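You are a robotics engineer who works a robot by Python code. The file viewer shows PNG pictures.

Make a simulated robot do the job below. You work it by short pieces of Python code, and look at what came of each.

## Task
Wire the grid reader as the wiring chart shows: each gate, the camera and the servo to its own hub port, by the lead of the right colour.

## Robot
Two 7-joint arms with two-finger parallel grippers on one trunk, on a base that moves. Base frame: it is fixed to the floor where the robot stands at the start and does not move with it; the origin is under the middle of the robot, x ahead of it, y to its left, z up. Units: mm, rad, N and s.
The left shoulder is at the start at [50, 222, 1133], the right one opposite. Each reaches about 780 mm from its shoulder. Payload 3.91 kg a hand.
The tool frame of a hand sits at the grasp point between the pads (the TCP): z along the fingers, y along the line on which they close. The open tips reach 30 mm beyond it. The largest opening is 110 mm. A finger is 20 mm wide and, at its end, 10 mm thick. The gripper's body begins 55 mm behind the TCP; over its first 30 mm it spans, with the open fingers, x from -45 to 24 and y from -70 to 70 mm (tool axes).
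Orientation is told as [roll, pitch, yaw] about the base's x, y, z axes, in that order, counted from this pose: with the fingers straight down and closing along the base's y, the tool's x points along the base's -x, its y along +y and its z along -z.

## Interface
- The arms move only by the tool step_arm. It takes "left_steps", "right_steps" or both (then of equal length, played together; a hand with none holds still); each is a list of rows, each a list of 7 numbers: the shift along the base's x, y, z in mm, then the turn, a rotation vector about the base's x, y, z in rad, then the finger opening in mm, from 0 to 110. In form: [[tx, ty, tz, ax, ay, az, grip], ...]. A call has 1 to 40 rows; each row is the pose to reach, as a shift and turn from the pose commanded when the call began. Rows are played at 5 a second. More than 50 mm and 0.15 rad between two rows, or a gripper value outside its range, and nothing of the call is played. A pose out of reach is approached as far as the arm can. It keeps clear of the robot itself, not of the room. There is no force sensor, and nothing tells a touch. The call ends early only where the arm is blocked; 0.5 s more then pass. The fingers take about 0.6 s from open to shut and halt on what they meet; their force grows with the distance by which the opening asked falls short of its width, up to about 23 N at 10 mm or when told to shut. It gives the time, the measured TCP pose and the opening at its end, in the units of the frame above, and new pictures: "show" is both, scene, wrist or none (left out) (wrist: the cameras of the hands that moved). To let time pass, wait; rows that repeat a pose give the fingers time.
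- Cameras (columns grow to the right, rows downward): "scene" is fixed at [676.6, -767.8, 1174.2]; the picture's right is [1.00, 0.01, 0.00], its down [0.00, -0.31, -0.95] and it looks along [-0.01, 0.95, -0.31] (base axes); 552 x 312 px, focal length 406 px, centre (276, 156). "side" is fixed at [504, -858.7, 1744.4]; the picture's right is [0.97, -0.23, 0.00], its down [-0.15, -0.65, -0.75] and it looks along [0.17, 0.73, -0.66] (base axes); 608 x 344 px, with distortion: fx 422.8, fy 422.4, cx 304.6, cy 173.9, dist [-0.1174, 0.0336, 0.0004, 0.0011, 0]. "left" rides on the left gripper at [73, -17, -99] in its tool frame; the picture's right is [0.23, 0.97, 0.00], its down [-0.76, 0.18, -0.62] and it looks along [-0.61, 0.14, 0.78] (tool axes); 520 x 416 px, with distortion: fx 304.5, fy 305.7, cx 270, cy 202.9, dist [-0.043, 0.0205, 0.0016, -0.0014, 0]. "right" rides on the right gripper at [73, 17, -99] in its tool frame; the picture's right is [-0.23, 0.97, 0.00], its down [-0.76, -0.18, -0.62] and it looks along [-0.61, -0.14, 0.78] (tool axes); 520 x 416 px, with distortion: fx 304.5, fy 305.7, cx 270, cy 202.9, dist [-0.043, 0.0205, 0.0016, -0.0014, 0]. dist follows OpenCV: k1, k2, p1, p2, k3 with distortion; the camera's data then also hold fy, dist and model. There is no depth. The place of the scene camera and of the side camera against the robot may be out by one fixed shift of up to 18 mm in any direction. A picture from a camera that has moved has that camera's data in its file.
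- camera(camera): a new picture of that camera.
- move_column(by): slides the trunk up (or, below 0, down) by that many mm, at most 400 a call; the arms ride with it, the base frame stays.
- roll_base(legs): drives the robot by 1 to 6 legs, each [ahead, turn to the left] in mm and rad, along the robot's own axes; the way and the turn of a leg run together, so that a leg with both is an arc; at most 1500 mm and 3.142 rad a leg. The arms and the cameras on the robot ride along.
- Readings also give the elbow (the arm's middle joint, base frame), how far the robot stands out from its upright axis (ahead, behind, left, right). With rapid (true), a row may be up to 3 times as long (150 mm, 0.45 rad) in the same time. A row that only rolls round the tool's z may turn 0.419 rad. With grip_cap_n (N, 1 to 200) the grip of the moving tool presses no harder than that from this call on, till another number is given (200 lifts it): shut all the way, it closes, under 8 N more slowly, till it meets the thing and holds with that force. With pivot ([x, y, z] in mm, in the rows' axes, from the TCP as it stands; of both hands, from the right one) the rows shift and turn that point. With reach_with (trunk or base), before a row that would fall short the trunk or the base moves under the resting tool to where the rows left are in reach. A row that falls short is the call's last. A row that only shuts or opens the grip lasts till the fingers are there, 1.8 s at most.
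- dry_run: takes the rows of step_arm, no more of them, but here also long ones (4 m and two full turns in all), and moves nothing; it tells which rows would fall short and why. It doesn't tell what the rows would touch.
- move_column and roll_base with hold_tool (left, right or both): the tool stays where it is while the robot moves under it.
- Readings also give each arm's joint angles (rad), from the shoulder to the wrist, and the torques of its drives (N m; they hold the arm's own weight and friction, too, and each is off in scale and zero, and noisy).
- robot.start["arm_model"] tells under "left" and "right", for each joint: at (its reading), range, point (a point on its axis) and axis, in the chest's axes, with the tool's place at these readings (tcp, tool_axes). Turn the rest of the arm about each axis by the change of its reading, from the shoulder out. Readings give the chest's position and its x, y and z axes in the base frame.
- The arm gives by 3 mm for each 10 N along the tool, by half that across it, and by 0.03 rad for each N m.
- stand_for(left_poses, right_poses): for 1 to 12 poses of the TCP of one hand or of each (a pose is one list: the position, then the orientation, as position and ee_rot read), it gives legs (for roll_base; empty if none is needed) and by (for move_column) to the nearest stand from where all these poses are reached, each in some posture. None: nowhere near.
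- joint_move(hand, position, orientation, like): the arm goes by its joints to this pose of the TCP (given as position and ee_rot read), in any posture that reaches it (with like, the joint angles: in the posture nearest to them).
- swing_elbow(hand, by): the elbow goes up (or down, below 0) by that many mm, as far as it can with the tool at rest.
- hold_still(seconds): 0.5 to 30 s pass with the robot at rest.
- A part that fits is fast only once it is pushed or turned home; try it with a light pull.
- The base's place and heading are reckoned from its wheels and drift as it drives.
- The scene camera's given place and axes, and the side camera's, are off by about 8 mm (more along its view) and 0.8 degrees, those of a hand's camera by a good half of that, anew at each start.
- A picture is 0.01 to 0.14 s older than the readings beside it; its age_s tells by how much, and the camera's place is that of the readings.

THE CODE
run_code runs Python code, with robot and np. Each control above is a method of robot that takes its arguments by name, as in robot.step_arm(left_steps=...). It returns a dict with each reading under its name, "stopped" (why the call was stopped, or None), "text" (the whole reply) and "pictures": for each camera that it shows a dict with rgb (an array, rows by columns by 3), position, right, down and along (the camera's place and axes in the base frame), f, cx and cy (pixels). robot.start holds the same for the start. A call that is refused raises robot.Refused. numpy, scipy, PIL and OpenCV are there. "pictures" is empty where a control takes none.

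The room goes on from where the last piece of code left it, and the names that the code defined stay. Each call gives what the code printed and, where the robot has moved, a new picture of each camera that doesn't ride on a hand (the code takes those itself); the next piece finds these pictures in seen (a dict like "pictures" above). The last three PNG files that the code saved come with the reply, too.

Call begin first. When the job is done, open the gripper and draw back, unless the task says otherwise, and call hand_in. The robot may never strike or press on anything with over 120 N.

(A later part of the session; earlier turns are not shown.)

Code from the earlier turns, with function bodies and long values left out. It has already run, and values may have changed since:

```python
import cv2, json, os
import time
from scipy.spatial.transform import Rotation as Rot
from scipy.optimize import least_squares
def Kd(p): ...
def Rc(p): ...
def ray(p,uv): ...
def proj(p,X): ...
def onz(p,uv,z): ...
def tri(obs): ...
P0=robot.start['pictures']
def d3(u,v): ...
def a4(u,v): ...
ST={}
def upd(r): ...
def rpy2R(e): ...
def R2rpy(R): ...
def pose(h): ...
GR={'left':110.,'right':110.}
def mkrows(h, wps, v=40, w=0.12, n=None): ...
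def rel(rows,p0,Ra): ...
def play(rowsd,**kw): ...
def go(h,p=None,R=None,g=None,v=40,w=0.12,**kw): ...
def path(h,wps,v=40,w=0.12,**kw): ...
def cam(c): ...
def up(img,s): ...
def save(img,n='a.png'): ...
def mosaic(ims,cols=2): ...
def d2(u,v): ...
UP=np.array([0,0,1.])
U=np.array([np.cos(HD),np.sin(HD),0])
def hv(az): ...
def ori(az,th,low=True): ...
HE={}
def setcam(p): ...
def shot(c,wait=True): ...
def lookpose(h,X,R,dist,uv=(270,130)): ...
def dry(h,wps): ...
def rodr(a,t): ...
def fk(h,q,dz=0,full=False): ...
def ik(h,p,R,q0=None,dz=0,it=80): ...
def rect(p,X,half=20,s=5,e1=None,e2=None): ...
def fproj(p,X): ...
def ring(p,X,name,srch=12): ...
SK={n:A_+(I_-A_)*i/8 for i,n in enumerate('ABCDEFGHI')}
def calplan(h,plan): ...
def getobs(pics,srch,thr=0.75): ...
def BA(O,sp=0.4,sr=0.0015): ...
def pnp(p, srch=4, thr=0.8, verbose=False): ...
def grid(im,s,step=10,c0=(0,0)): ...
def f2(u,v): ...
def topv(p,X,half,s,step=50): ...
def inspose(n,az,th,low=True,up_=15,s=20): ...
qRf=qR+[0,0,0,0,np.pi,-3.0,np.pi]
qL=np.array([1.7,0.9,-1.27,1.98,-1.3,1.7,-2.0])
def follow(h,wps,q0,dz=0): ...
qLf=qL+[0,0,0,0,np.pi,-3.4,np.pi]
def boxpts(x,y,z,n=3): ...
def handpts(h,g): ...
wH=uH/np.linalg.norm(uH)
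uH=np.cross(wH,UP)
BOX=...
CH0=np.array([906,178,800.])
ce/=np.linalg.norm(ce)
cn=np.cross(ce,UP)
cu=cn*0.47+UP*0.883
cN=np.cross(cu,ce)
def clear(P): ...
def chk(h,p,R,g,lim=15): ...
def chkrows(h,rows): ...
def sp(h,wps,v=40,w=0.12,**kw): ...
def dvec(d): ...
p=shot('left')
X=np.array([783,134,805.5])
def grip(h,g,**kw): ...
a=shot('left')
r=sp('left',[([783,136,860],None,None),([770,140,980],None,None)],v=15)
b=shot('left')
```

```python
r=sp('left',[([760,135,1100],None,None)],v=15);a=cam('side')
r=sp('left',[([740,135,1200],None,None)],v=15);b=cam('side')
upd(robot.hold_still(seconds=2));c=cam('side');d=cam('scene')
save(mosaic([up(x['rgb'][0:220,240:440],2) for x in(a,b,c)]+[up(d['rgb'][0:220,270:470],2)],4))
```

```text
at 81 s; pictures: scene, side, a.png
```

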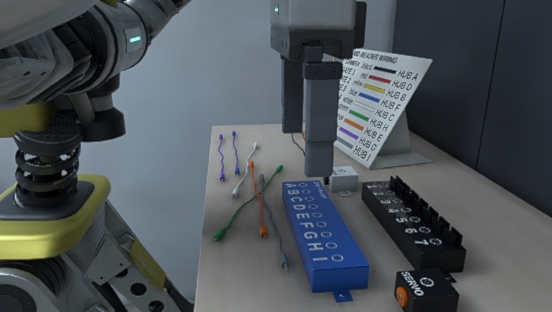

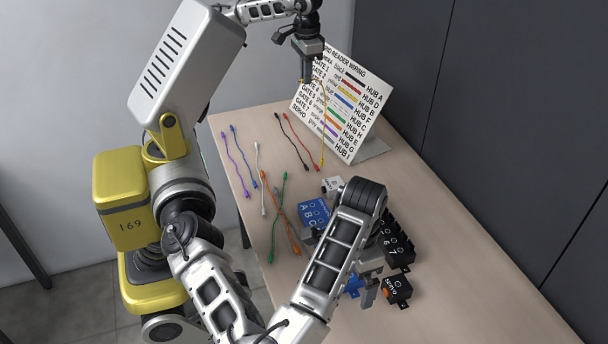

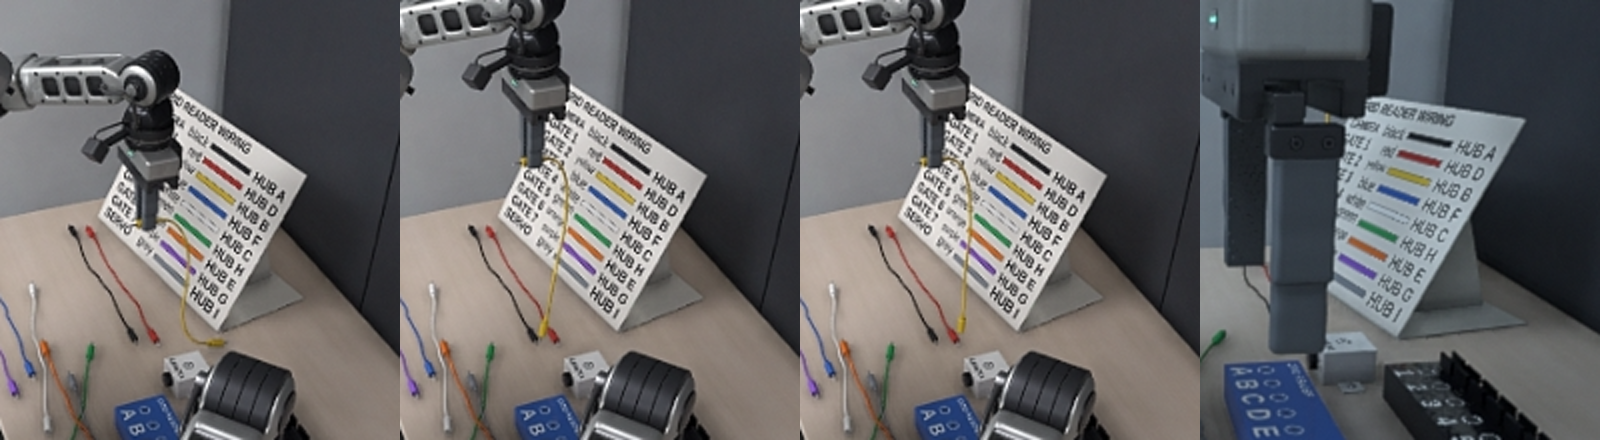

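```python
print([onz(P0['left'],d3(*uv),800) for uv in [(1558,567),(1445,715)]])
print(tri([(c,(240+162/2,325/2))]*1+[(dict(c,position=c['position']+[0,0,0.01]),(0,0))])[0] if 0 else '')
o,v=ray(c,(240+162/2,325/2));print('P2',o+v*(143-o[1])/v[1])
r=sp('left',[([690,300,1200],ori(225,0),None),([675,470,1200],ori(270,0),None)],v=20,w=0.08)
upd(robot.hold_still(seconds=2));c=cam('side');d=cam('scene');e=shot('left',False)
save(mosaic([up(c['rgb'][0:220,180:380],2),up(d['rgb'][0:220,170:370],2),e['rgb']],3))
```

```text
[array([477.31, 623.66, 800.  ]), array([583.45, 635.7 , 800.  ])]

P2 [795.11 143.   867.9 ]
at 89 s; pictures: scene, side, a.png
```

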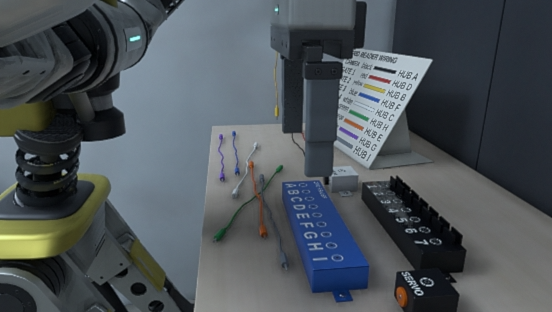

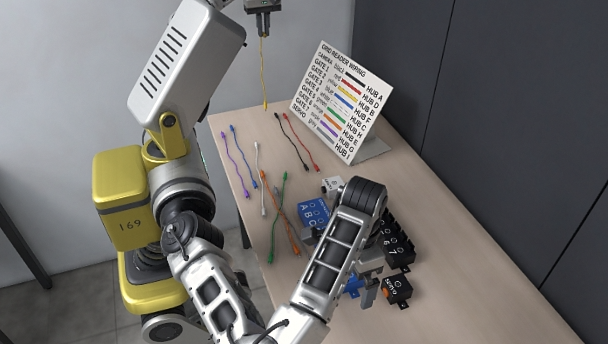

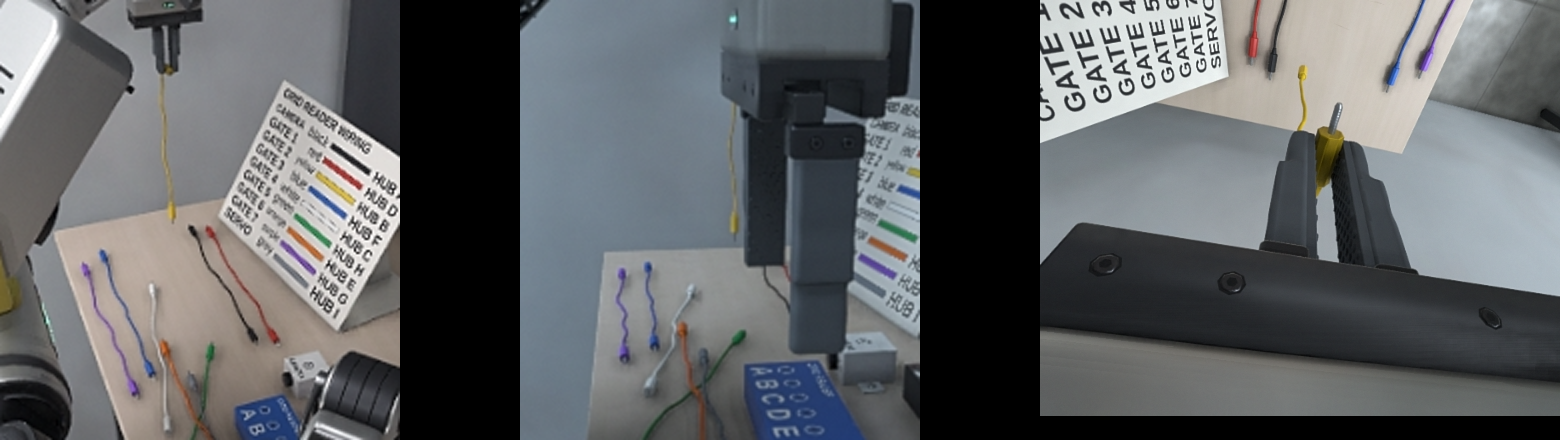

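```python
r=sp('left',[([662,530,1190],None,None),([663,525,1150],None,None),([672,450,1080],None,None),([690,340,980],None,None),([704,260,870],None,None),([710,228,842],None,None)],v=16)
r=sp('left',[([710,228,832.5],None,None)],v=6)
print(grip('left',22))
r=sp('left',[([710,228,900],None,None),([700,215,1000],ori(270,-10),70)],v=25)
e=shot('left');save(up(e['rgb'][:300],2))
```

```text
22.2
off left [2.6 2.  0. ] 0.008
at 102 s; pictures: scene, side, a.png
```

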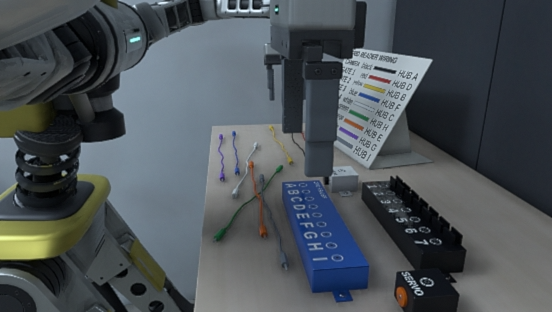

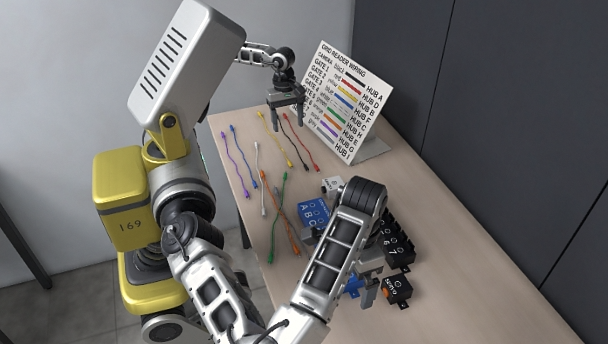

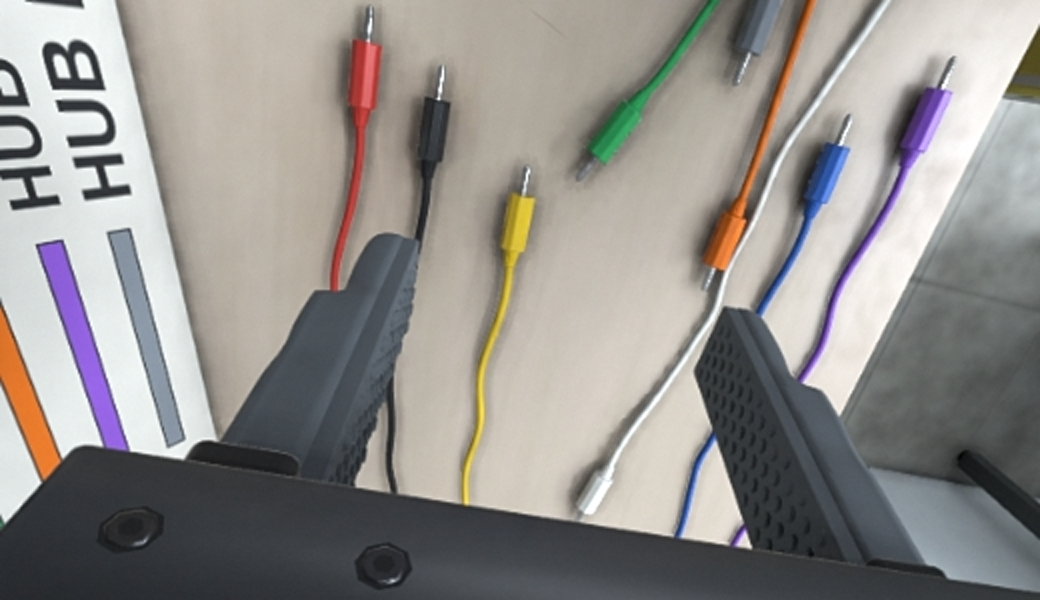

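```python
from scipy.optimize import minimize
def feat(im,col):
    im=im.astype(np.float32)
    if col=='black': return im.mean(-1,keepdims=True)
    return im/(im.sum(-1,keepdims=True)+10)
def fit_table(p,C,az,col):
    C=np.array([C[0],C[1],805.5])
    for it in range(2):
        d=hv(az);n=np.cross(UP,d);s=3
        im=rect(p,C,(36,22),s,d,n);F=feat(im,col);H,Wd=F.shape[:2]
        fg=np.median(F[H//2-9:H//2+10,Wd//2-18:Wd//2+19].reshape(-1,F.shape[2]),0);bg=np.median(F.reshape(-1,F.shape[2]),0)
        M=np.clip(((F-bg)@(fg-bg))/((fg-bg)@(fg-bg)),0,1).astype(np.float32)-0.5
        A,B=np.meshgrid((np.arange(Wd)-Wd//2)/s,(np.arange(H)-H//2)/s)
        def sc(x):
            t=np.radians(x[2]);a=(A-x[0])*np.cos(t)+(B-x[1])*np.sin(t);b=-(A-x[0])*np.sin(t)+(B-x[1])*np.cos(t)
            r=np.where(a>-13,6.0,np.where(a>-22,2.6+(a+22)*0.18,2.0))
            m=np.clip(0.5+(r-abs(b))*1.5,0,1)*np.clip(0.5+(13-a)*1.5,0,1)*np.clip(0.5+(a+24)*1.5,0,1)
            return -(m*M).sum()/s/s
        x=minimize(sc,[0,0,0],method='Nelder-Mead',options=dict(initial_simplex=[[0,0,0],[2,0,0],[0,2,0],[0,0,6]],xatol=.05,fatol=.05)).x
        q=-sc(x);C=C+x[0]*d+x[1]*n;az=az+x[2]
    d=hv(az);im=rect(p,C,(45,30),5,d,np.cross(d,UP)).copy();cv2.rectangle(im,(225-65,150-30),(225+65,150+30),(0,255,255),1);cv2.circle(im,(225+135,150),2,(255,0,255),-1)
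    print(col,'C',C,'az',round(az,1),'q',round(q));return C,az,im
PHI=40
def pickpose(C,az,zc=801.0,phi=None):
    R=ori(az+180,phi or PHI,False);corner=C-hv(az)*7;corner[2]=zc
    return corner-R@np.array([-10,0,30.]),R
LP={'black':([760,203],268),'red':([793,192],266)}
def hover(col,h=55):
    C,az=LP[col];C=np.array([C[0],C[1],805.5]);p,R=pickpose(C,az);print(chk('left',p,R,24))
    sp('left',[(p+UP*150,R,26),(p+UP*h,R,26)]);e=shot('left');C,az,im=fit_table(e,C,az,col);LP[col]=(C,az);save(mosaic([e['rgb'][:300],im]))
hover('black')
```

```text
['tip-table:1.0']
black C [758.18 201.21 805.5 ] az 268.3 q 131
at 105 s; pictures: scene, side, a.png
```

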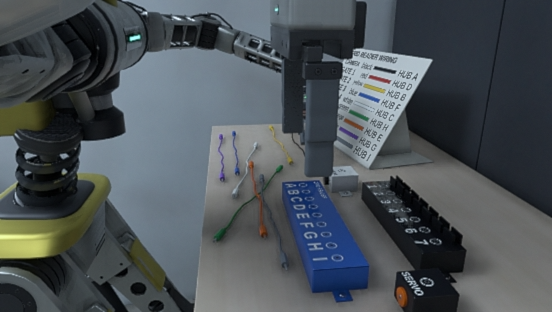

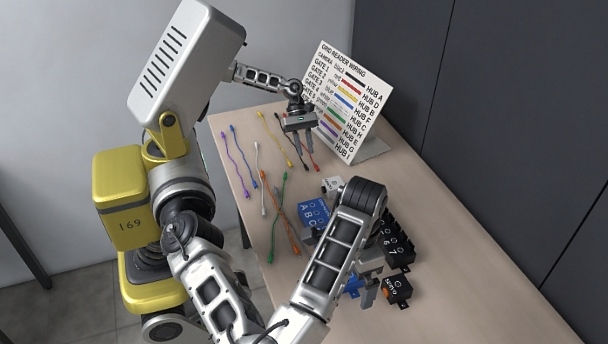

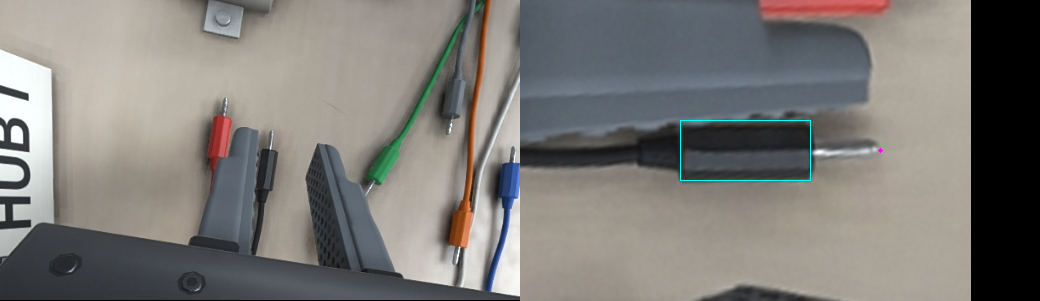

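```python
def rest(t=0.5): return upd(robot.hold_still(seconds=t))
def crop(p,uv,half,s):
    M=np.array([[1/s,0,uv[0]-half],[0,1/s,uv[1]-half]]);return cv2.warpAffine(p['rgb'],M,(int(2*half*s),int(2*half*s)),flags=cv2.INTER_CUBIC|cv2.WARP_INVERSE_MAP)
def pick(col,op=22):
    C,az=LP[col];p,R=pickpose(C,az)
    sp('left',[(p+UP*7,R,op)],v=15);rest();sp('left',[(p,R,op)],v=4);rest();print('err',pose('left')[0]-p)
    a=shot('left',False);g=grip('left',0);b=shot('left')
    sp('left',[(p+UP*40,R,None)],v=8);c=shot('left');print('gap',g,ST['left_finger_gap'])
    save(mosaic([crop(x,(295,140),65,3) for x in(a,b,c)],3));return a,b,c
pk=pick('black')
```

```text
err [1.28 0.97 0.79]
gap 10.8 10.8
at 112 s; pictures: scene, side, a.png
```

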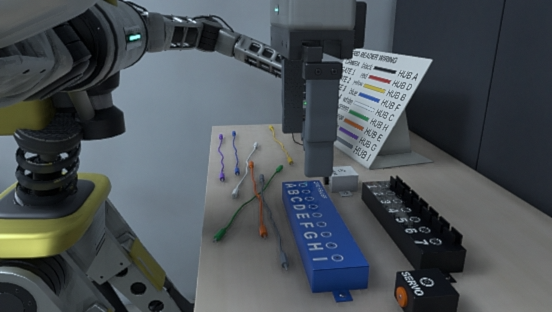

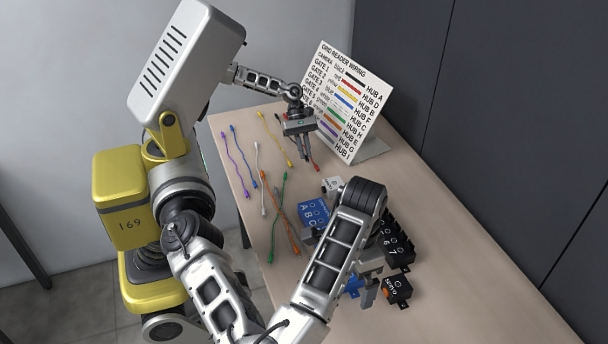

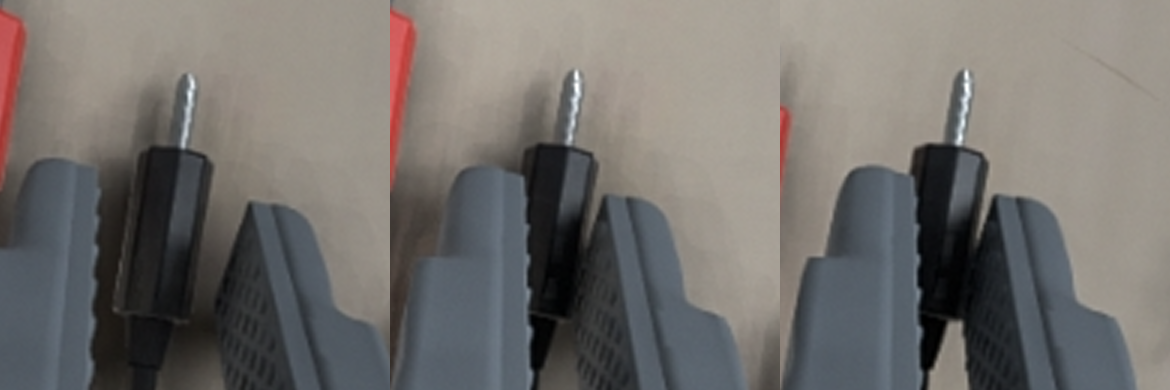

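```python
def jm(h,p,R,like):
    r=upd(robot.joint_move(hand=h,position=[float(x) for x in p],orientation=[float(x) for x in R2rpy(R)],like=[float(x) for x in like]));
    if r['stopped']:print(r['text'])
    return r
pR=np.array([790,-330,1080.]);q,e,m,el=ik('right',pR,ori(245,45),qRf);print(q,e,m,el)
r=jm('right',pR,ori(245,45),q);print(r['right_position'],r['right_joint angles'],r['right_elbow'])
r=sp('left',[([745,260,960],None,None),([720,270,1170],None,None)],v=18)
r=sp('left',[([720,180,1200],ori(160,0),None),([740,80,1220],ori(160,50),None)],v=20,w=0.08);print(r['left_joint angles'],r['left_finger_gap'])
rest(3);a=shot('left',False);b=shot('right',False);c=cam('side');d=cam('scene')
save(mosaic([a['rgb'],b['rgb'],up(c['rgb'][0:208,200:460],2),up(d['rgb'][0:208,200:460],2)]))
```

```text
[ 1.6   1.43 -1.32  1.92  2.14 -1.19 -0.66] 3.9962108541060124e-13 0.5919117244082677 [ 514.71 -606.99 1138.15]
[790.8, -330.0, 1079.6] [1.511, 1.424, -1.216, 1.918, 2.128, -1.21, -0.651] [519.3, -605.6, 1133.7]
[2.313, 0.918, -1.588, 2.114, -1.573, 1.272, -2.183] 10.8
at 132 s; pictures: scene, side, a.png
```

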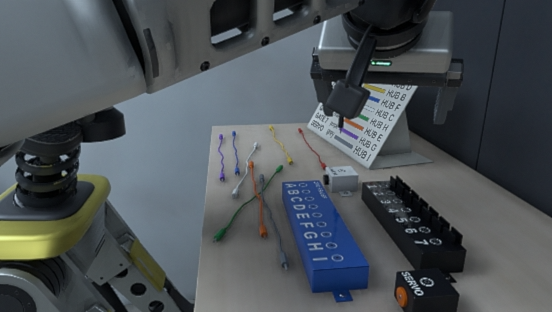

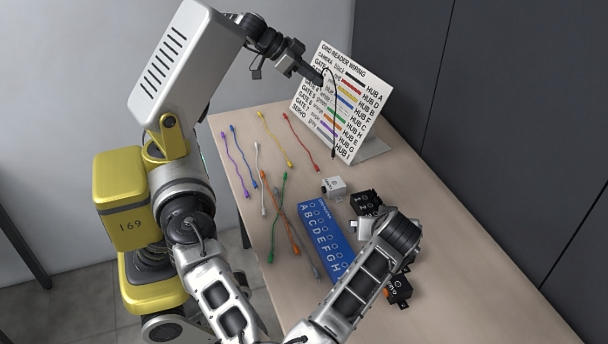

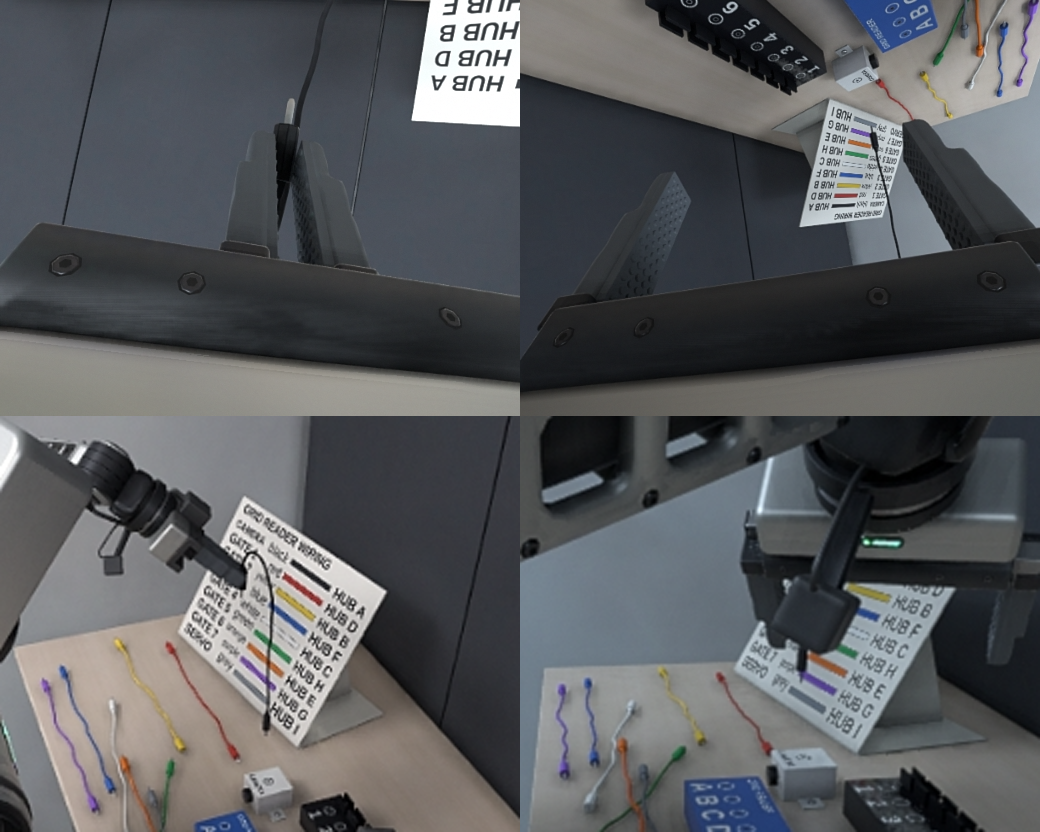

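```python
X,e=tri([(b,(874-520,138)),(c,(200+267/2,(720-416)/2)),(d,(200+(802-520)/2,(660-416)/2))]);print(X,e)
FR=np.array([12.1,0,37.8]);TH=45
def gcrop(p,uv,half,s,step=10):
    uv=np.round(uv);hx,hy=(half,half) if np.isscalar(half) else half
    M=np.array([[1/s,0,uv[0]-hx],[0,1/s,uv[1]-hy]]);im=cv2.warpAffine(p['rgb'],M,(int(2*hx*s),int(2*hy*s)),flags=cv2.INTER_CUBIC|cv2.WARP_INVERSE_MAP)
    return im,(p,uv[0]-hx,uv[1]-hy,s)
TILES=[]
def tiles(lst,half=(40,50),s=5,n='a.png',cols=4,gam=0.75):
    global TILES,TW,TH_,TC
    ims=[];TILES=[]
    for p,uv in lst:
        im,t=gcrop(p,uv,half,s);im=(255*(im/255.)**gam).astype(np.uint8);im[:,0]=0;im[0]=0;ims.append(im);TILES.append(t)
    TH_,TW=ims[0].shape[:2];TC=min(cols,len(ims));save(mosaic(ims,TC),n)
def ck(x,y):
    p,u0,v0,s=TILES[int(y//TH_)*TC+int(x//TW)];return p,np.array([u0+(x%TW)/s,v0+(y%TH_)/s])
def lookhang(X,azs=(270,220),back=55):
    out=[]
    for az in azs:
        R=ori(az,45);sp('right',[(X-UP*13-R@FR+hv(az)*back,R,60)],v=30);rest(1);out.append(shot('right',False))
    return out
hs=lookhang(X,back=75);hs.append(shot('right'))
tiles([(p,fproj(p,X)[0]) for p in hs],(60,70),3)
```

```text
[810.1   70.42 962.81] [7.7, 0.7, 5.3]
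off right [ 1.27 -1.06 -2.6 ] 0.008
at 139 s; pictures: scene, side, a.png
```

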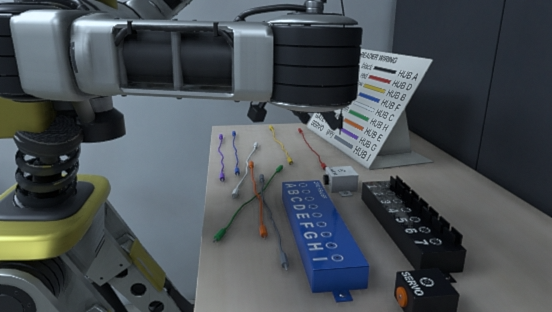

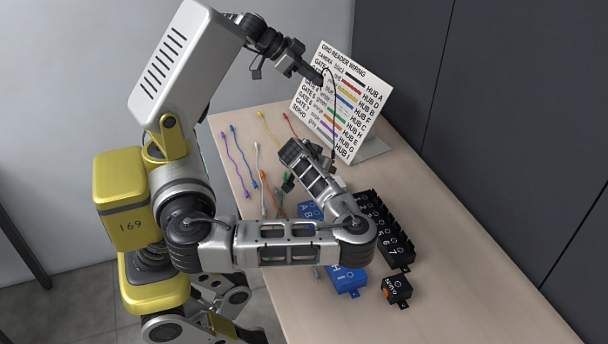

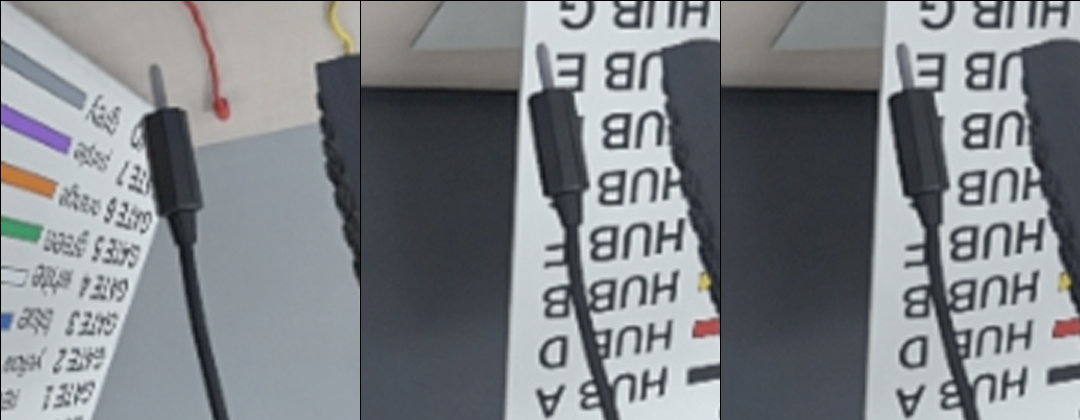

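```python
for a_,b_ in [((155,65),(541,44)),((165,112),(549,93)),((181,211),(565,191)),((187,244),(570,223))]: print(tri([ck(*a_),ck(*b_)]))
def fitplug(obs,F0=None):
    # obs: list of (pic,uv,s) ; s along the plug from body's front toward cable
    if F0 is None:
        s0=obs[0][2];F0=tri([(p,uv) for p,uv,s in obs if s==s0])[0]+UP*(-s0)
    def un(x): d=np.array([x[3],x[4],-1]);return x[:3],d/np.linalg.norm(d)
    def res(x):
        F,d=un(x);return np.concatenate([fproj(p,F-d*s)[0]-uv for p,uv,s in obs])
    s=least_squares(res,np.r_[F0,0,0]);F,d=un(s.x);print('F',F,'d',d.round(3),'res',s.fun.round(1));return F,d
def cks(*l): return [(*ck(x,y),s) for x,y,s in l]
F,d=fitplug(cks((155,65,-14),(541,44,-14),(187,244,35),(570,223,35)))
def align(a,b):
    v=np.cross(a,b);n=np.linalg.norm(v);return np.eye(3) if n<1e-9 else Rot.from_rotvec(v/n*np.arctan2(n,a@b)).as_matrix()
def takepose(F,d,az): R=align(-UP,d)@ori(az,TH);return F-R@FR,R
p,R=takepose(F,d,250)
sp('right',[(p+hv(250)*50,R,40),(p+hv(250)*8,R,40)],v=15);rest();sp('right',[(p,R,40)],v=5);e=shot('right')
print(pose('right')[0]-p,fproj(e,[F+14*d,F-35*d]));tiles([(e,fproj(e,F-10*d)[0])],(90,80),3)
```

```text
(array([809.72,  80.  , 921.41]), [1.3, 1.3])
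(array([809.34,  79.42, 934.42]), [1.2, 1.2])
(array([809.69,  79.44, 959.91]), [1.8, 1.8])
(array([809.65,  79.23, 968.21]), [2.1, 2.1])
F [810.1   80.76 934.03] d [ 0.02  0.06 -1.  ] res [-1.1 -2.1  1.2  0.1  0.3 -1.3  0.3  3. ]
[-1.33  0.48  0.16] [[253.26 109.1 ]
 [269.19 206.24]]
at 143 s; pictures: scene, side, a.png
```

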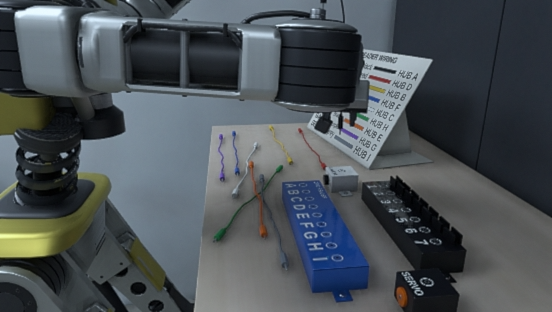

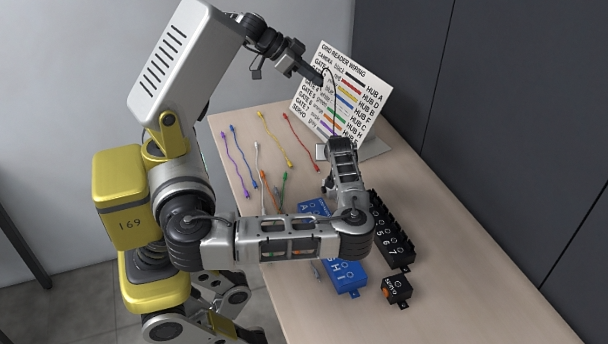

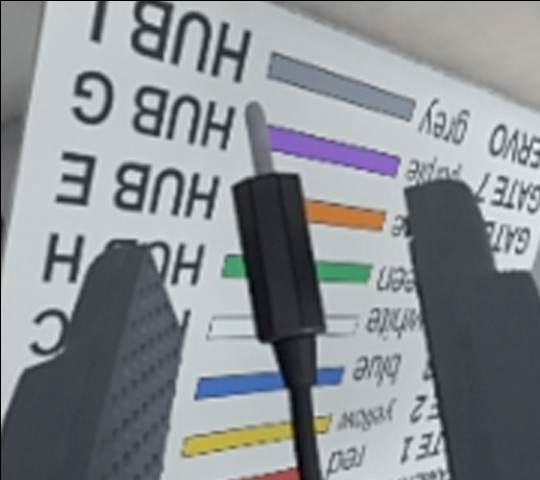

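```python
n3=cks((253,102,-13),(300,384,34))
tiles([(p,fproj(p,X)[0]) for p in hs],(60,70),3)
def tri2(tips,backs):
    T,e1=tri(tips);B,e2=tri(backs);d=(T-B);L=np.linalg.norm(d);d/=L;print('T',T,'d',d.round(3),'L',round(L,1),e1,e2);return T,d,L
T,d,L=tri2([ck(155,65),ck(541,44),n3[0][:2]],[ck(187,244),ck(570,223),n3[1][:2]])
F=T-13*d;p,R=takepose(F,d,250)
sp('right',[(p,R,24)],v=5);e=shot('right');g=grip('right',0);f=shot('right');print(g)
tiles([(x,fproj(x,F-10*d)[0]) for x in(e,f)],(70,70),3)
```

```text
T [809.4   80.09 921.4 ] d [ 0.    0.01 -1.  ] L 46.7 [1.4, 1.4, 1.2] [2.2, 2.1, 1.4]
11.3
at 145 s; pictures: scene, side, a.png
```

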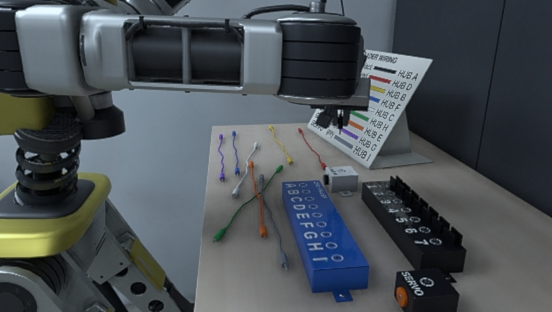

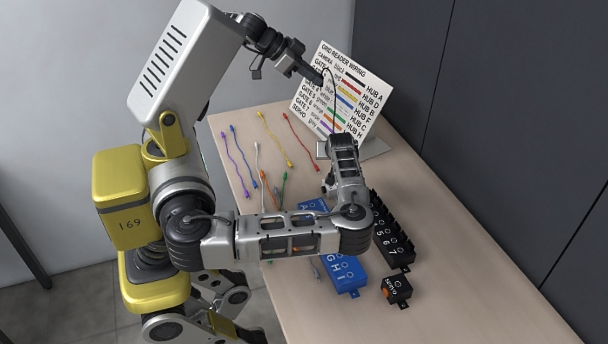

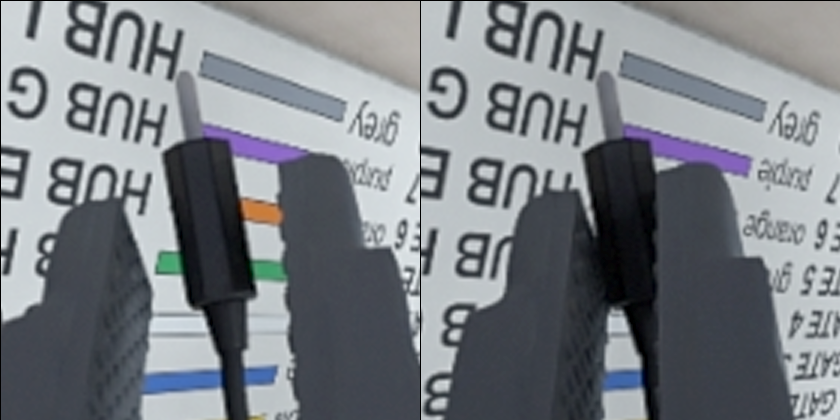

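```python
from scipy.spatial import cKDTree
def hh(pl,Rl,gl,pr,Rr,gr):
    A=np.vstack(list(handpts('left',gl).values()))@Rl.T+pl;B=np.vstack(list(handpts('right',gr).values()))@Rr.T+pr
    return cKDTree(A).query(B)[0].min()
def gp(h): return max(GR[h],ST[h+'_finger_gap']) if GR[h]==0 else GR[h]
def both(wl,wr,v=20,w=0.08,maxd=None,**kw):
    rl=[];rr=[];pl,Rl=pose('left');pr,Rr=pose('right');cur={'left':(pl,Rl),'right':(pr,Rr)};out={'left':[],'right':[]}
    for a,b in zip(wl,wr):
        tg={h:(cur[h] if x is None else (np.array(x[0],float),cur[h][1] if x[1] is None else x[1])) for h,x in(('left',a),('right',b))}
        n=int(max(1,*[np.ceil(np.linalg.norm(tg[h][0]-cur[h][0])/v) for h in tg],*[np.ceil(Rot.from_matrix(tg[h][1]@cur[h][1].T).magnitude()/w) for h in tg]))
        for h in tg:
            rv=Rot.from_matrix(tg[h][1]@cur[h][1].T).as_rotvec()
            for i in range(1,n+1): out[h].append((cur[h][0]+(tg[h][0]-cur[h][0])*i/n,Rot.from_rotvec(rv*i/n).as_matrix()@cur[h][1],GR[h]))
        cur=tg
    for h in out: chkrows(h,[(p,R,gp(h)) for p,R,g in out[h]])
    dm=min(hh(a[0],a[1],gp('left'),b[0],b[1],gp('right')) for a,b in zip(out['left'],out['right']))
    if dm<22: raise RuntimeError(f'hands near {dm}')
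    k=max(1,len(out['left'])//30)
    t=robot.dry_run(**{h+'_steps':rel(out[h][::k][:39]+out[h][-1:],*pose(h)) for h in out})['text']
    if not t.startswith('every'): raise RuntimeError(t)
    return play(out,**kw)
# in-hand plug: tip and direction in tool frame
def nominal():
    return {'left':(np.array([18.2,0,47.8]),np.array([np.cos(np.radians(40)),0,np.sin(np.radians(40))])),'right':(FR+13*np.array([.7071,0,.7071]),np.array([.7071,0,.7071]))}
IH=nominal()
def tippose(h,T,az):
    t,dd=IH[h];R=ori(az,45);R=align(R@dd,-UP)@R;return np.array(T)-R@t,R
S0=SK['cam']
both([tippose('left',S0+hv(160)*100+UP*160,160),tippose('left',S0+hv(160)*90+UP*50,160)],[tippose('right',S0+UP*60,250),tippose('right',S0+UP*15,250)])
a=shot('left');b=shot('right',False);pnp(a,verbose=True);pnp(b,verbose=True);c=cam('side')
save(mosaic([a['rgb'][:300],b['rgb'][:300],up(c['rgb'][100:250,200:460],2)],3),'b.png')
def tipw(h): p,R=pose(h);return p+R@IH[h][0],R@IH[h][1]
tiles([(x,fproj(x,tipw('right')[0]+UP*10)[0]) for x in(a,b)],(50,60),5)
```

```text
Traceback (most recent call last):
  File "code28", line 30, in <module>
    both([tippose('left',S0+hv(160)*100+UP*160,160),tippose('left',S0+hv(160)*90+UP*50,160)],[tippose('right',S0+UP*60,250),tippose('right',S0+UP*15,250)])
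    ~~~~^^^^^^^^^^^^^^^^^^^^^^^^^^^^^^^^^^^^^^^^^^^^^^^^^^^^^^^^^^^^^^^^^^^^^^^^^^^^^^^^^^^^^^^^^^^^^^^^^^^^^^^^^^^^^^^^^^^^^^^^^^^^^^^^^^^^^^^^^^^^^^^^^^^
  File "code28", line 21, in both
    if not t.startswith('every'): raise RuntimeError(t)
                                  ^^^^^^^^^^^^^^^^^^^^^
RuntimeError: left hand would fall short: row 8, 9, 10, 11, 12, 13, 14, 15, 16, 17 (row 8: joint 4 at its end (1 is at the shoulder); short by 4.0 mm and 0.0 rad; another posture of the arm reaches the last pose; with reach_with the robot looks for a place from which the rows are in reach)
at 145 s; pictures: scene, side
```

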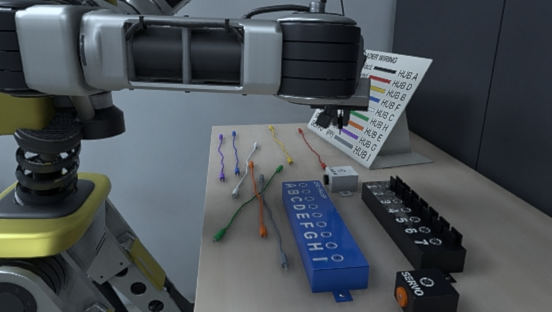

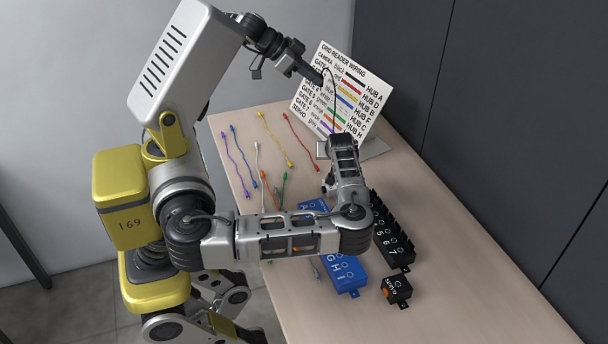

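```python
both([tippose('left',S0+hv(135)*95+UP*160,135),tippose('left',S0+hv(135)*85+UP*45,135)],[tippose('right',S0+UP*60,250),tippose('right',S0+UP*15,250)])
a=shot('left');b=shot('right',False);pnp(a,verbose=True);pnp(b,verbose=True);c=cam('side')
save(mosaic([a['rgb'][:300],b['rgb'][:300],up(c['rgb'][100:250,200:460],2)],3),'b.png')
def tipw(h): p,R=pose(h);return p+R@IH[h][0],R@IH[h][1]
tiles([(x,fproj(x,tipw('right')[0]+UP*10)[0]) for x in(a,b)],(50,60),5);print(ST['left_joint angles'])
```

```text
[1.541, 1.342, -1.878, 2.225, -2.009, 0.454, -2.861]
at 150 s; pictures: scene, side, b.png, a.png
```

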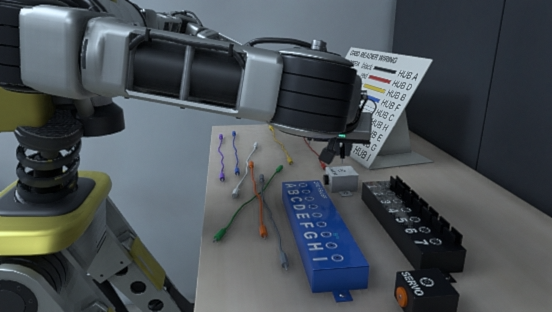

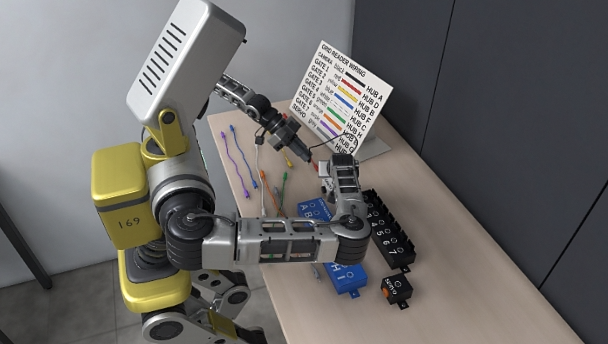

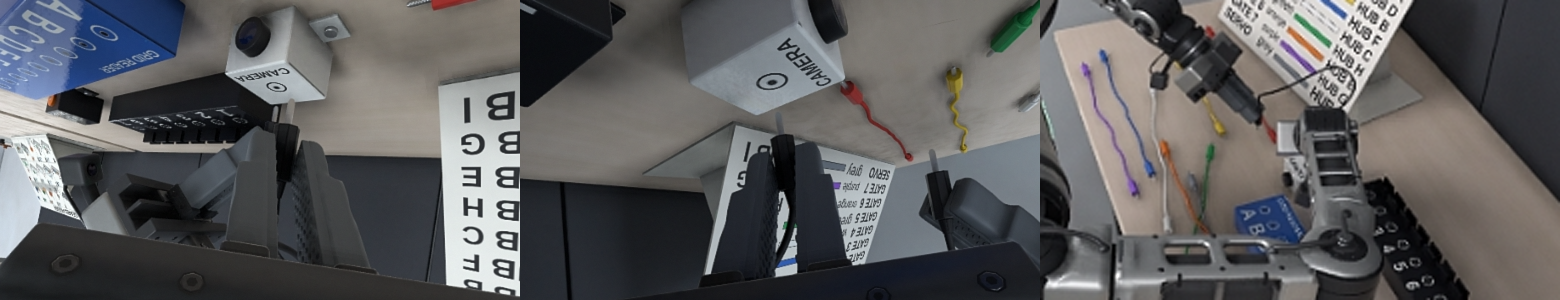

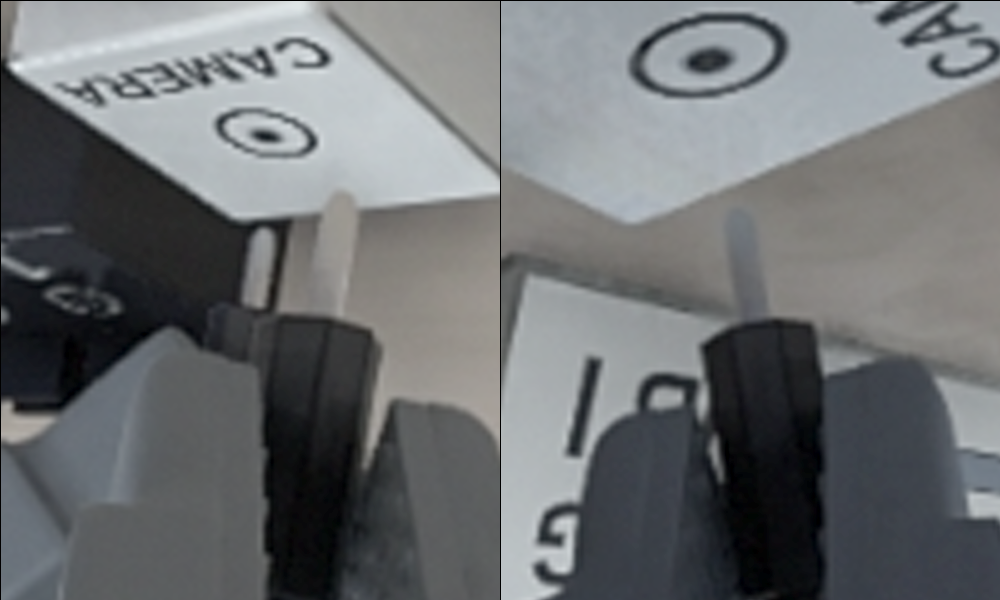

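```python
def getobs(pics,srch,thr=0.75,minel=0.25,maxd=400):
    O=[]
    for p in pics:
        setcam(p)
        for n,X in SK.items():
            uv=fproj(p,X)[0]
            if not(12<uv[0]<508 and 12<uv[1]<300):continue
            d=X-p['position'];D=np.linalg.norm(d)
            if -d[2]/D<minel or 304*16*(-d[2])/D/D<6:continue
            u,c,Y=ring(p,X,n,srch)
            if c>thr:O.append((p,n,u,c))
    return O
def pnp(p,srch=5,thr=0.75,verbose=False,extra=()):
    O=getobs([p],srch,thr)+[(p,n,np.array(u),1) for n,u in extra];p['rings']={n:u for _,n,u,_ in O}
    if len(O)<1:
        if verbose:print(p['name'],'no rings')
        return p
    X=np.array([SK[n] for _,n,_,_ in O]);uv=np.array([u for _,_,u,_ in O]);t,Rr=HE[p['name']]
    def mk(d):
        Rt=Rot.from_rotvec(d[3:]*0.0012).as_matrix()@p['tR'];M=Rt@Rr;tp=p['tp']+d[:3]*0.6
        return dict(position=tp+Rt@t,right=M[:,0],down=M[:,1],along=M[:,2],tp2=tp,tR2=Rt)
    s=least_squares(lambda d:np.r_[((fproj(dict(p,**mk(d)),X)-uv)/0.15).ravel(),d],np.zeros(6),loss='soft_l1')
    p.update(mk(s.x))
    if verbose:print(p['name'],'rings',''.join(n[0] for _,n,_,_ in O),'d',s.x[:3]*.6,'rms',round(np.sqrt(np.mean(s.fun[:-6]**2))*.15,2))
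    return p
pnp(a,verbose=True);pnp(b,verbose=True)
print(a['rings'],ck(265,135)[1],b['rings'],ck(709,60)[1])
T,d,L=tri2([ck(263,227),ck(738,207)],[ck(256,307),ck(752,322)])
print('tip-socket',T-S0,'nominal tip',tipw('right')[0]-S0)
tl=[(x,fproj(x,tipw('left')[0]+UP*15)[0]) for x in(a,b)];TILES0=TILES
tiles(tl,(50,60),5)
```

```text
left rings Ac d [ 0.57  1.17 -0.52] rms 0.04
right rings c d [-0.71 -0.07 -0.55] rms 0.01
{'A': array([103.91,  32.82]), 'cam': array([276.08,  86.78])} [276.  87.] {'cam': array([251.73,  81.45])} [251.8  82. ]
T [818.02  75.84 854.76] d [-0.07 -0.05 -1.  ] L 12.1 [0.2, 0.3] [0.2, 0.3]
tip-socket [ 0.29  2.35 15.  ] nominal tip [ 0.82  0.33 16.2 ]
at 150 s; pictures: a.png
```

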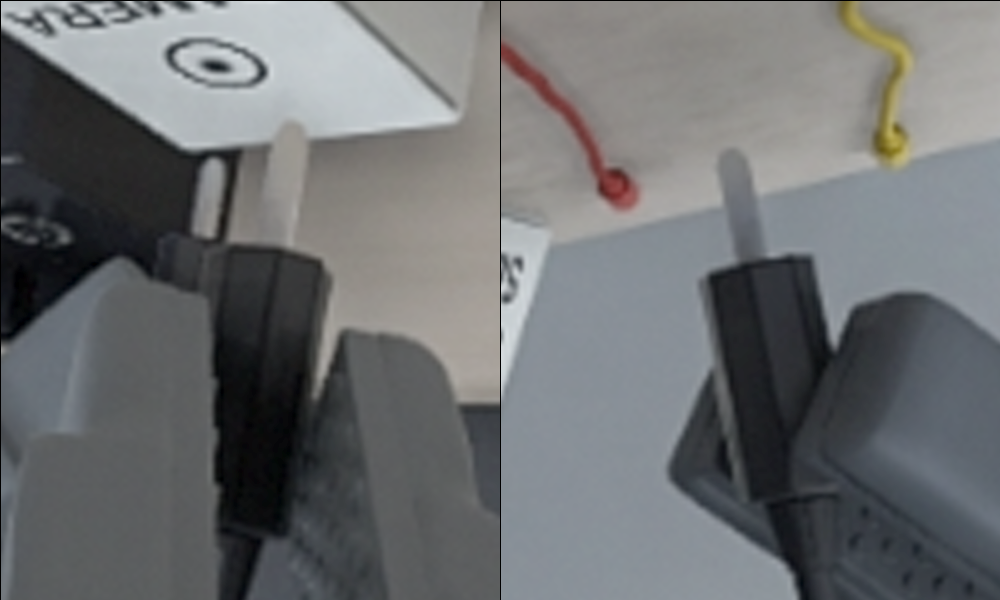

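```python
from scipy.ndimage import map_coordinates, gaussian_filter
PM=dict(R=6.4,L=25.8,pin=13.0,rp=1.75)
def grads(p):
    if 'G' not in p:
        im=(p['rgb']/255.)**0.7
        p['G']=[(gaussian_filter(im[...,c],0.7,order=(0,1)),gaussian_filter(im[...,c],0.7,order=(1,0))) for c in range(3)]
    return p['G']
def occl(o,P,hands):
    vis=np.ones(len(P),bool)
    for tp,tR,g in hands:
        oo=(o-tp)@tR;D=(P-tp)@tR-oo
        for k in(1,-1):
            for lo,hi in(([-10.7,g/2-0.3,-60],[10.7,g/2+10.5,30.7]),([-11,g/2-0.3,-60],[11,g/2+17,7])):
                lo=np.array(lo);hi=np.array(hi)
                if k<0: lo[1],hi[1]=-hi[1],-lo[1]
                t1=(lo-oo)/(D+1e-9);t2=(hi-oo)/(D+1e-9);tn=np.minimum(t1,t2).max(1);tf=np.maximum(t1,t2).min(1)
                vis&=~((tn<tf)&(tn<1.0)&(tf>0))
    return vis
def medges(o,F,d,nrm):
    # sample points, tangents, weights of the plug model seen from o; nrm = a flat's normal
    e1=nrm-d*(nrm@d);e1/=np.linalg.norm(e1);e2=np.cross(d,e1);P=[];Tg=[];Wt=[]
    v=F-o;sd=np.cross(v,d);sd/=np.linalg.norm(sd)
    def add(pts,t,w):P.append(pts);Tg.append(np.broadcast_to(t,pts.shape));Wt.append(np.full(len(pts),w))
    ss=np.linspace(1.5,PM['pin']-2.5,12)[:,None]
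    for k in(1,-1):add(F+d*ss+k*PM['rp']*sd,d,1.3)
    an=np.radians([-60,-30,0,30,60])[:,None];add(F+d*(PM['pin']-2.2)+d*2.2*np.cos(an)+sd*1.6*np.sin(an),-d*np.sin(an)+sd*np.cos(an),1.5)
    A=np.radians(np.arange(6)*60)[:,None];N=np.cos(A)*e1+np.sin(A)*e2;V=PM['R']*(np.cos(A+np.pi/6)*e1+np.sin(A+np.pi/6)*e2)
    fv=((o-F-N*PM['R']*0.866)*N).sum(1)>0;ss=np.linspace(1,PM['L']-1,20)[:,None];tt=np.linspace(.15,.85,5)[:,None]
    for i in range(6):
        a_,b_=fv[i],fv[(i+1)%6]
        if a_ or b_: add(F+V[i]-d*ss,d,0.4 if(a_ and b_) else 1.0)
        if a_:
            seg=V[i-1]*(1-tt)+V[i]*tt;t=(V[i]-V[i-1])/PM['R'];add(F+seg,t,1.2);add(F+seg-d*PM['L'],t,0.6)
    ss=np.linspace(28.5,33,6)[:,None]
    for k in(1,-1):add(F-d*ss+k*sd*(4.0-(ss-26)*0.17),d,0.8)
    return np.vstack(P),np.vstack(Tg),np.concatenate(Wt)
def escore(p,uv,n,w):
    G=grads(p);c=[uv[...,1].ravel(),uv[...,0].ravel()];s=0
    for gx,gy in G: s=s+(map_coordinates(gx,c,order=1).reshape(uv.shape[:-1])*n[:,0]+map_coordinates(gy,c,order=1).reshape(uv.shape[:-1])*n[:,1])**2
    return (((s+1e-5)**0.25)*w).sum(-1)
def handsnow(): return [(*pose(h),ST[h+'_finger_gap']) for h in('left','right')]
def efit(views,T,d,nrm,rng=3,free_roll=False,hands=None,quiet=False):
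    def prep(F,d,nrm):
        out=[]
        for p in views:
            P,Tg,w=medges(p['position'],F,d,nrm);vis=occl(p['position'],P,p['hands']);P,Tg,w=P[vis],Tg[vis],w[vis]
            t=fproj(p,P+Tg*0.5)-fproj(p,P);t/=np.linalg.norm(t,axis=1)[:,None];out.append((p,P,np.c_[-t[:,1],t[:,0]],w))
        return out
    F=T-d*PM['pin'];pr=prep(F,d,nrm)
    g=np.arange(-rng,rng+.01,0.5);Dl=np.array(np.meshgrid(g,g,g)).reshape(3,-1).T;S=0
    for p,P,n,w in pr:
        u0=fproj(p,P);J=np.array([fproj(p,F+e)[0]-fproj(p,F)[0] for e in np.eye(3)]);S=S+escore(p,u0[None]+(Dl@J)[:,None],n,w)
    F=F+Dl[S.argmax()]
    for it in range(2):
        pr=prep(F,d,nrm);C0=F-d*5;e1=np.cross(d,[1,0.2,0.1]);e1/=np.linalg.norm(e1);e2=np.cross(d,e1)
        def tf(x): return rodr(*(lambda r:(r/(np.linalg.norm(r)+1e-12),np.linalg.norm(r)))((x[3]*e1+x[4]*e2)/15+d*x[5]/6*free_roll))
        def f(x):
            M=tf(x);return -sum(escore(p,fproj(p,(P-C0)@M.T+C0+x[:3]),n,w) for p,P,n,w in pr)+0.01*x[5]**2
        s=minimize(f,np.zeros(6),method='Nelder-Mead',options=dict(initial_simplex=np.vstack([np.zeros(6),np.eye(6)*0.4]),xatol=.01,fatol=.005,maxfev=700))
        M=tf(s.x);F=M@(F-C0)+C0+s.x[:3];d=M@d;nrm=M@nrm
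    if not quiet:print('fit score',round(-s.fun/sum(w.sum() for _,_,_,w in pr),3),'d',d.round(3))
    return F+d*PM['pin'],d,nrm
def show(items,half=(35,50),s=4,n='a.png',cols=4,off=8):
    global TILES,TW,TH_,TC
    ims=[];TILES=[]
    for p,T,d,nrm in items:
        im,t=gcrop(p,fproj(p,T-d*off)[0],half,s);im=(255*(im/255.)**0.75).astype(np.uint8);im[:,0]=0;im[0]=0
        if nrm is not None:
            P,Tg,w=medges(p['position'],T-d*PM['pin'],d,nrm);P=P[occl(p['position'],P,p['hands'])][::2]
            for u in (fproj(p,P)-t[1:3])*s: cv2.circle(im,(int(round(u[0])),int(round(u[1]))),1,(255,0,255),-1)
        ims.append(im);TILES.append(t)
    TH_,TW=ims[0].shape[:2];TC=min(cols,len(ims));save(mosaic(ims,TC),n)
_shot=shot
def shot(c,wait=True):
    p=_shot(c,wait);p['hands']=handsnow();return p
a['hands']=b['hands']=handsnow()
t0=time.time();res={}
for h in('right','left'):
    T,d=tipw(h);res[h]=efit([a,b],T,d,pose(h)[1][:,1]);q=a if h=='left' else b
    print(h,'tool tip',q['tR2'].T@(res[h][0]-q['tp2']),'dir',(q['tR2'].T@res[h][1]).round(3),IH[h],res[h][0]-S0)
print(time.time()-t0)
show([(p,*res[h]) for h in res for p in(a,b)],off=16)
```

```text
fit score 0.332 d [ 0.02  0.01 -1.  ]
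right tool tip [19.35 -0.02 48.47] dir [ 0.7  -0.02  0.71] (array([21.29,  0.  , 46.99]), array([0.71, 0.  , 0.71])) [ 0.65  2.62 15.98]
fit score 0.31 d [-0.02  0.01 -1.  ]
left tool tip [20.56 -0.15 46.59] dir [ 0.78 -0.    0.63] (array([18.2,  0. , 47.8]), array([0.77, 0.  , 0.64])) [-69.08  53.75  42.08]
0.7204229831695557
at 150 s; pictures: a.png
```

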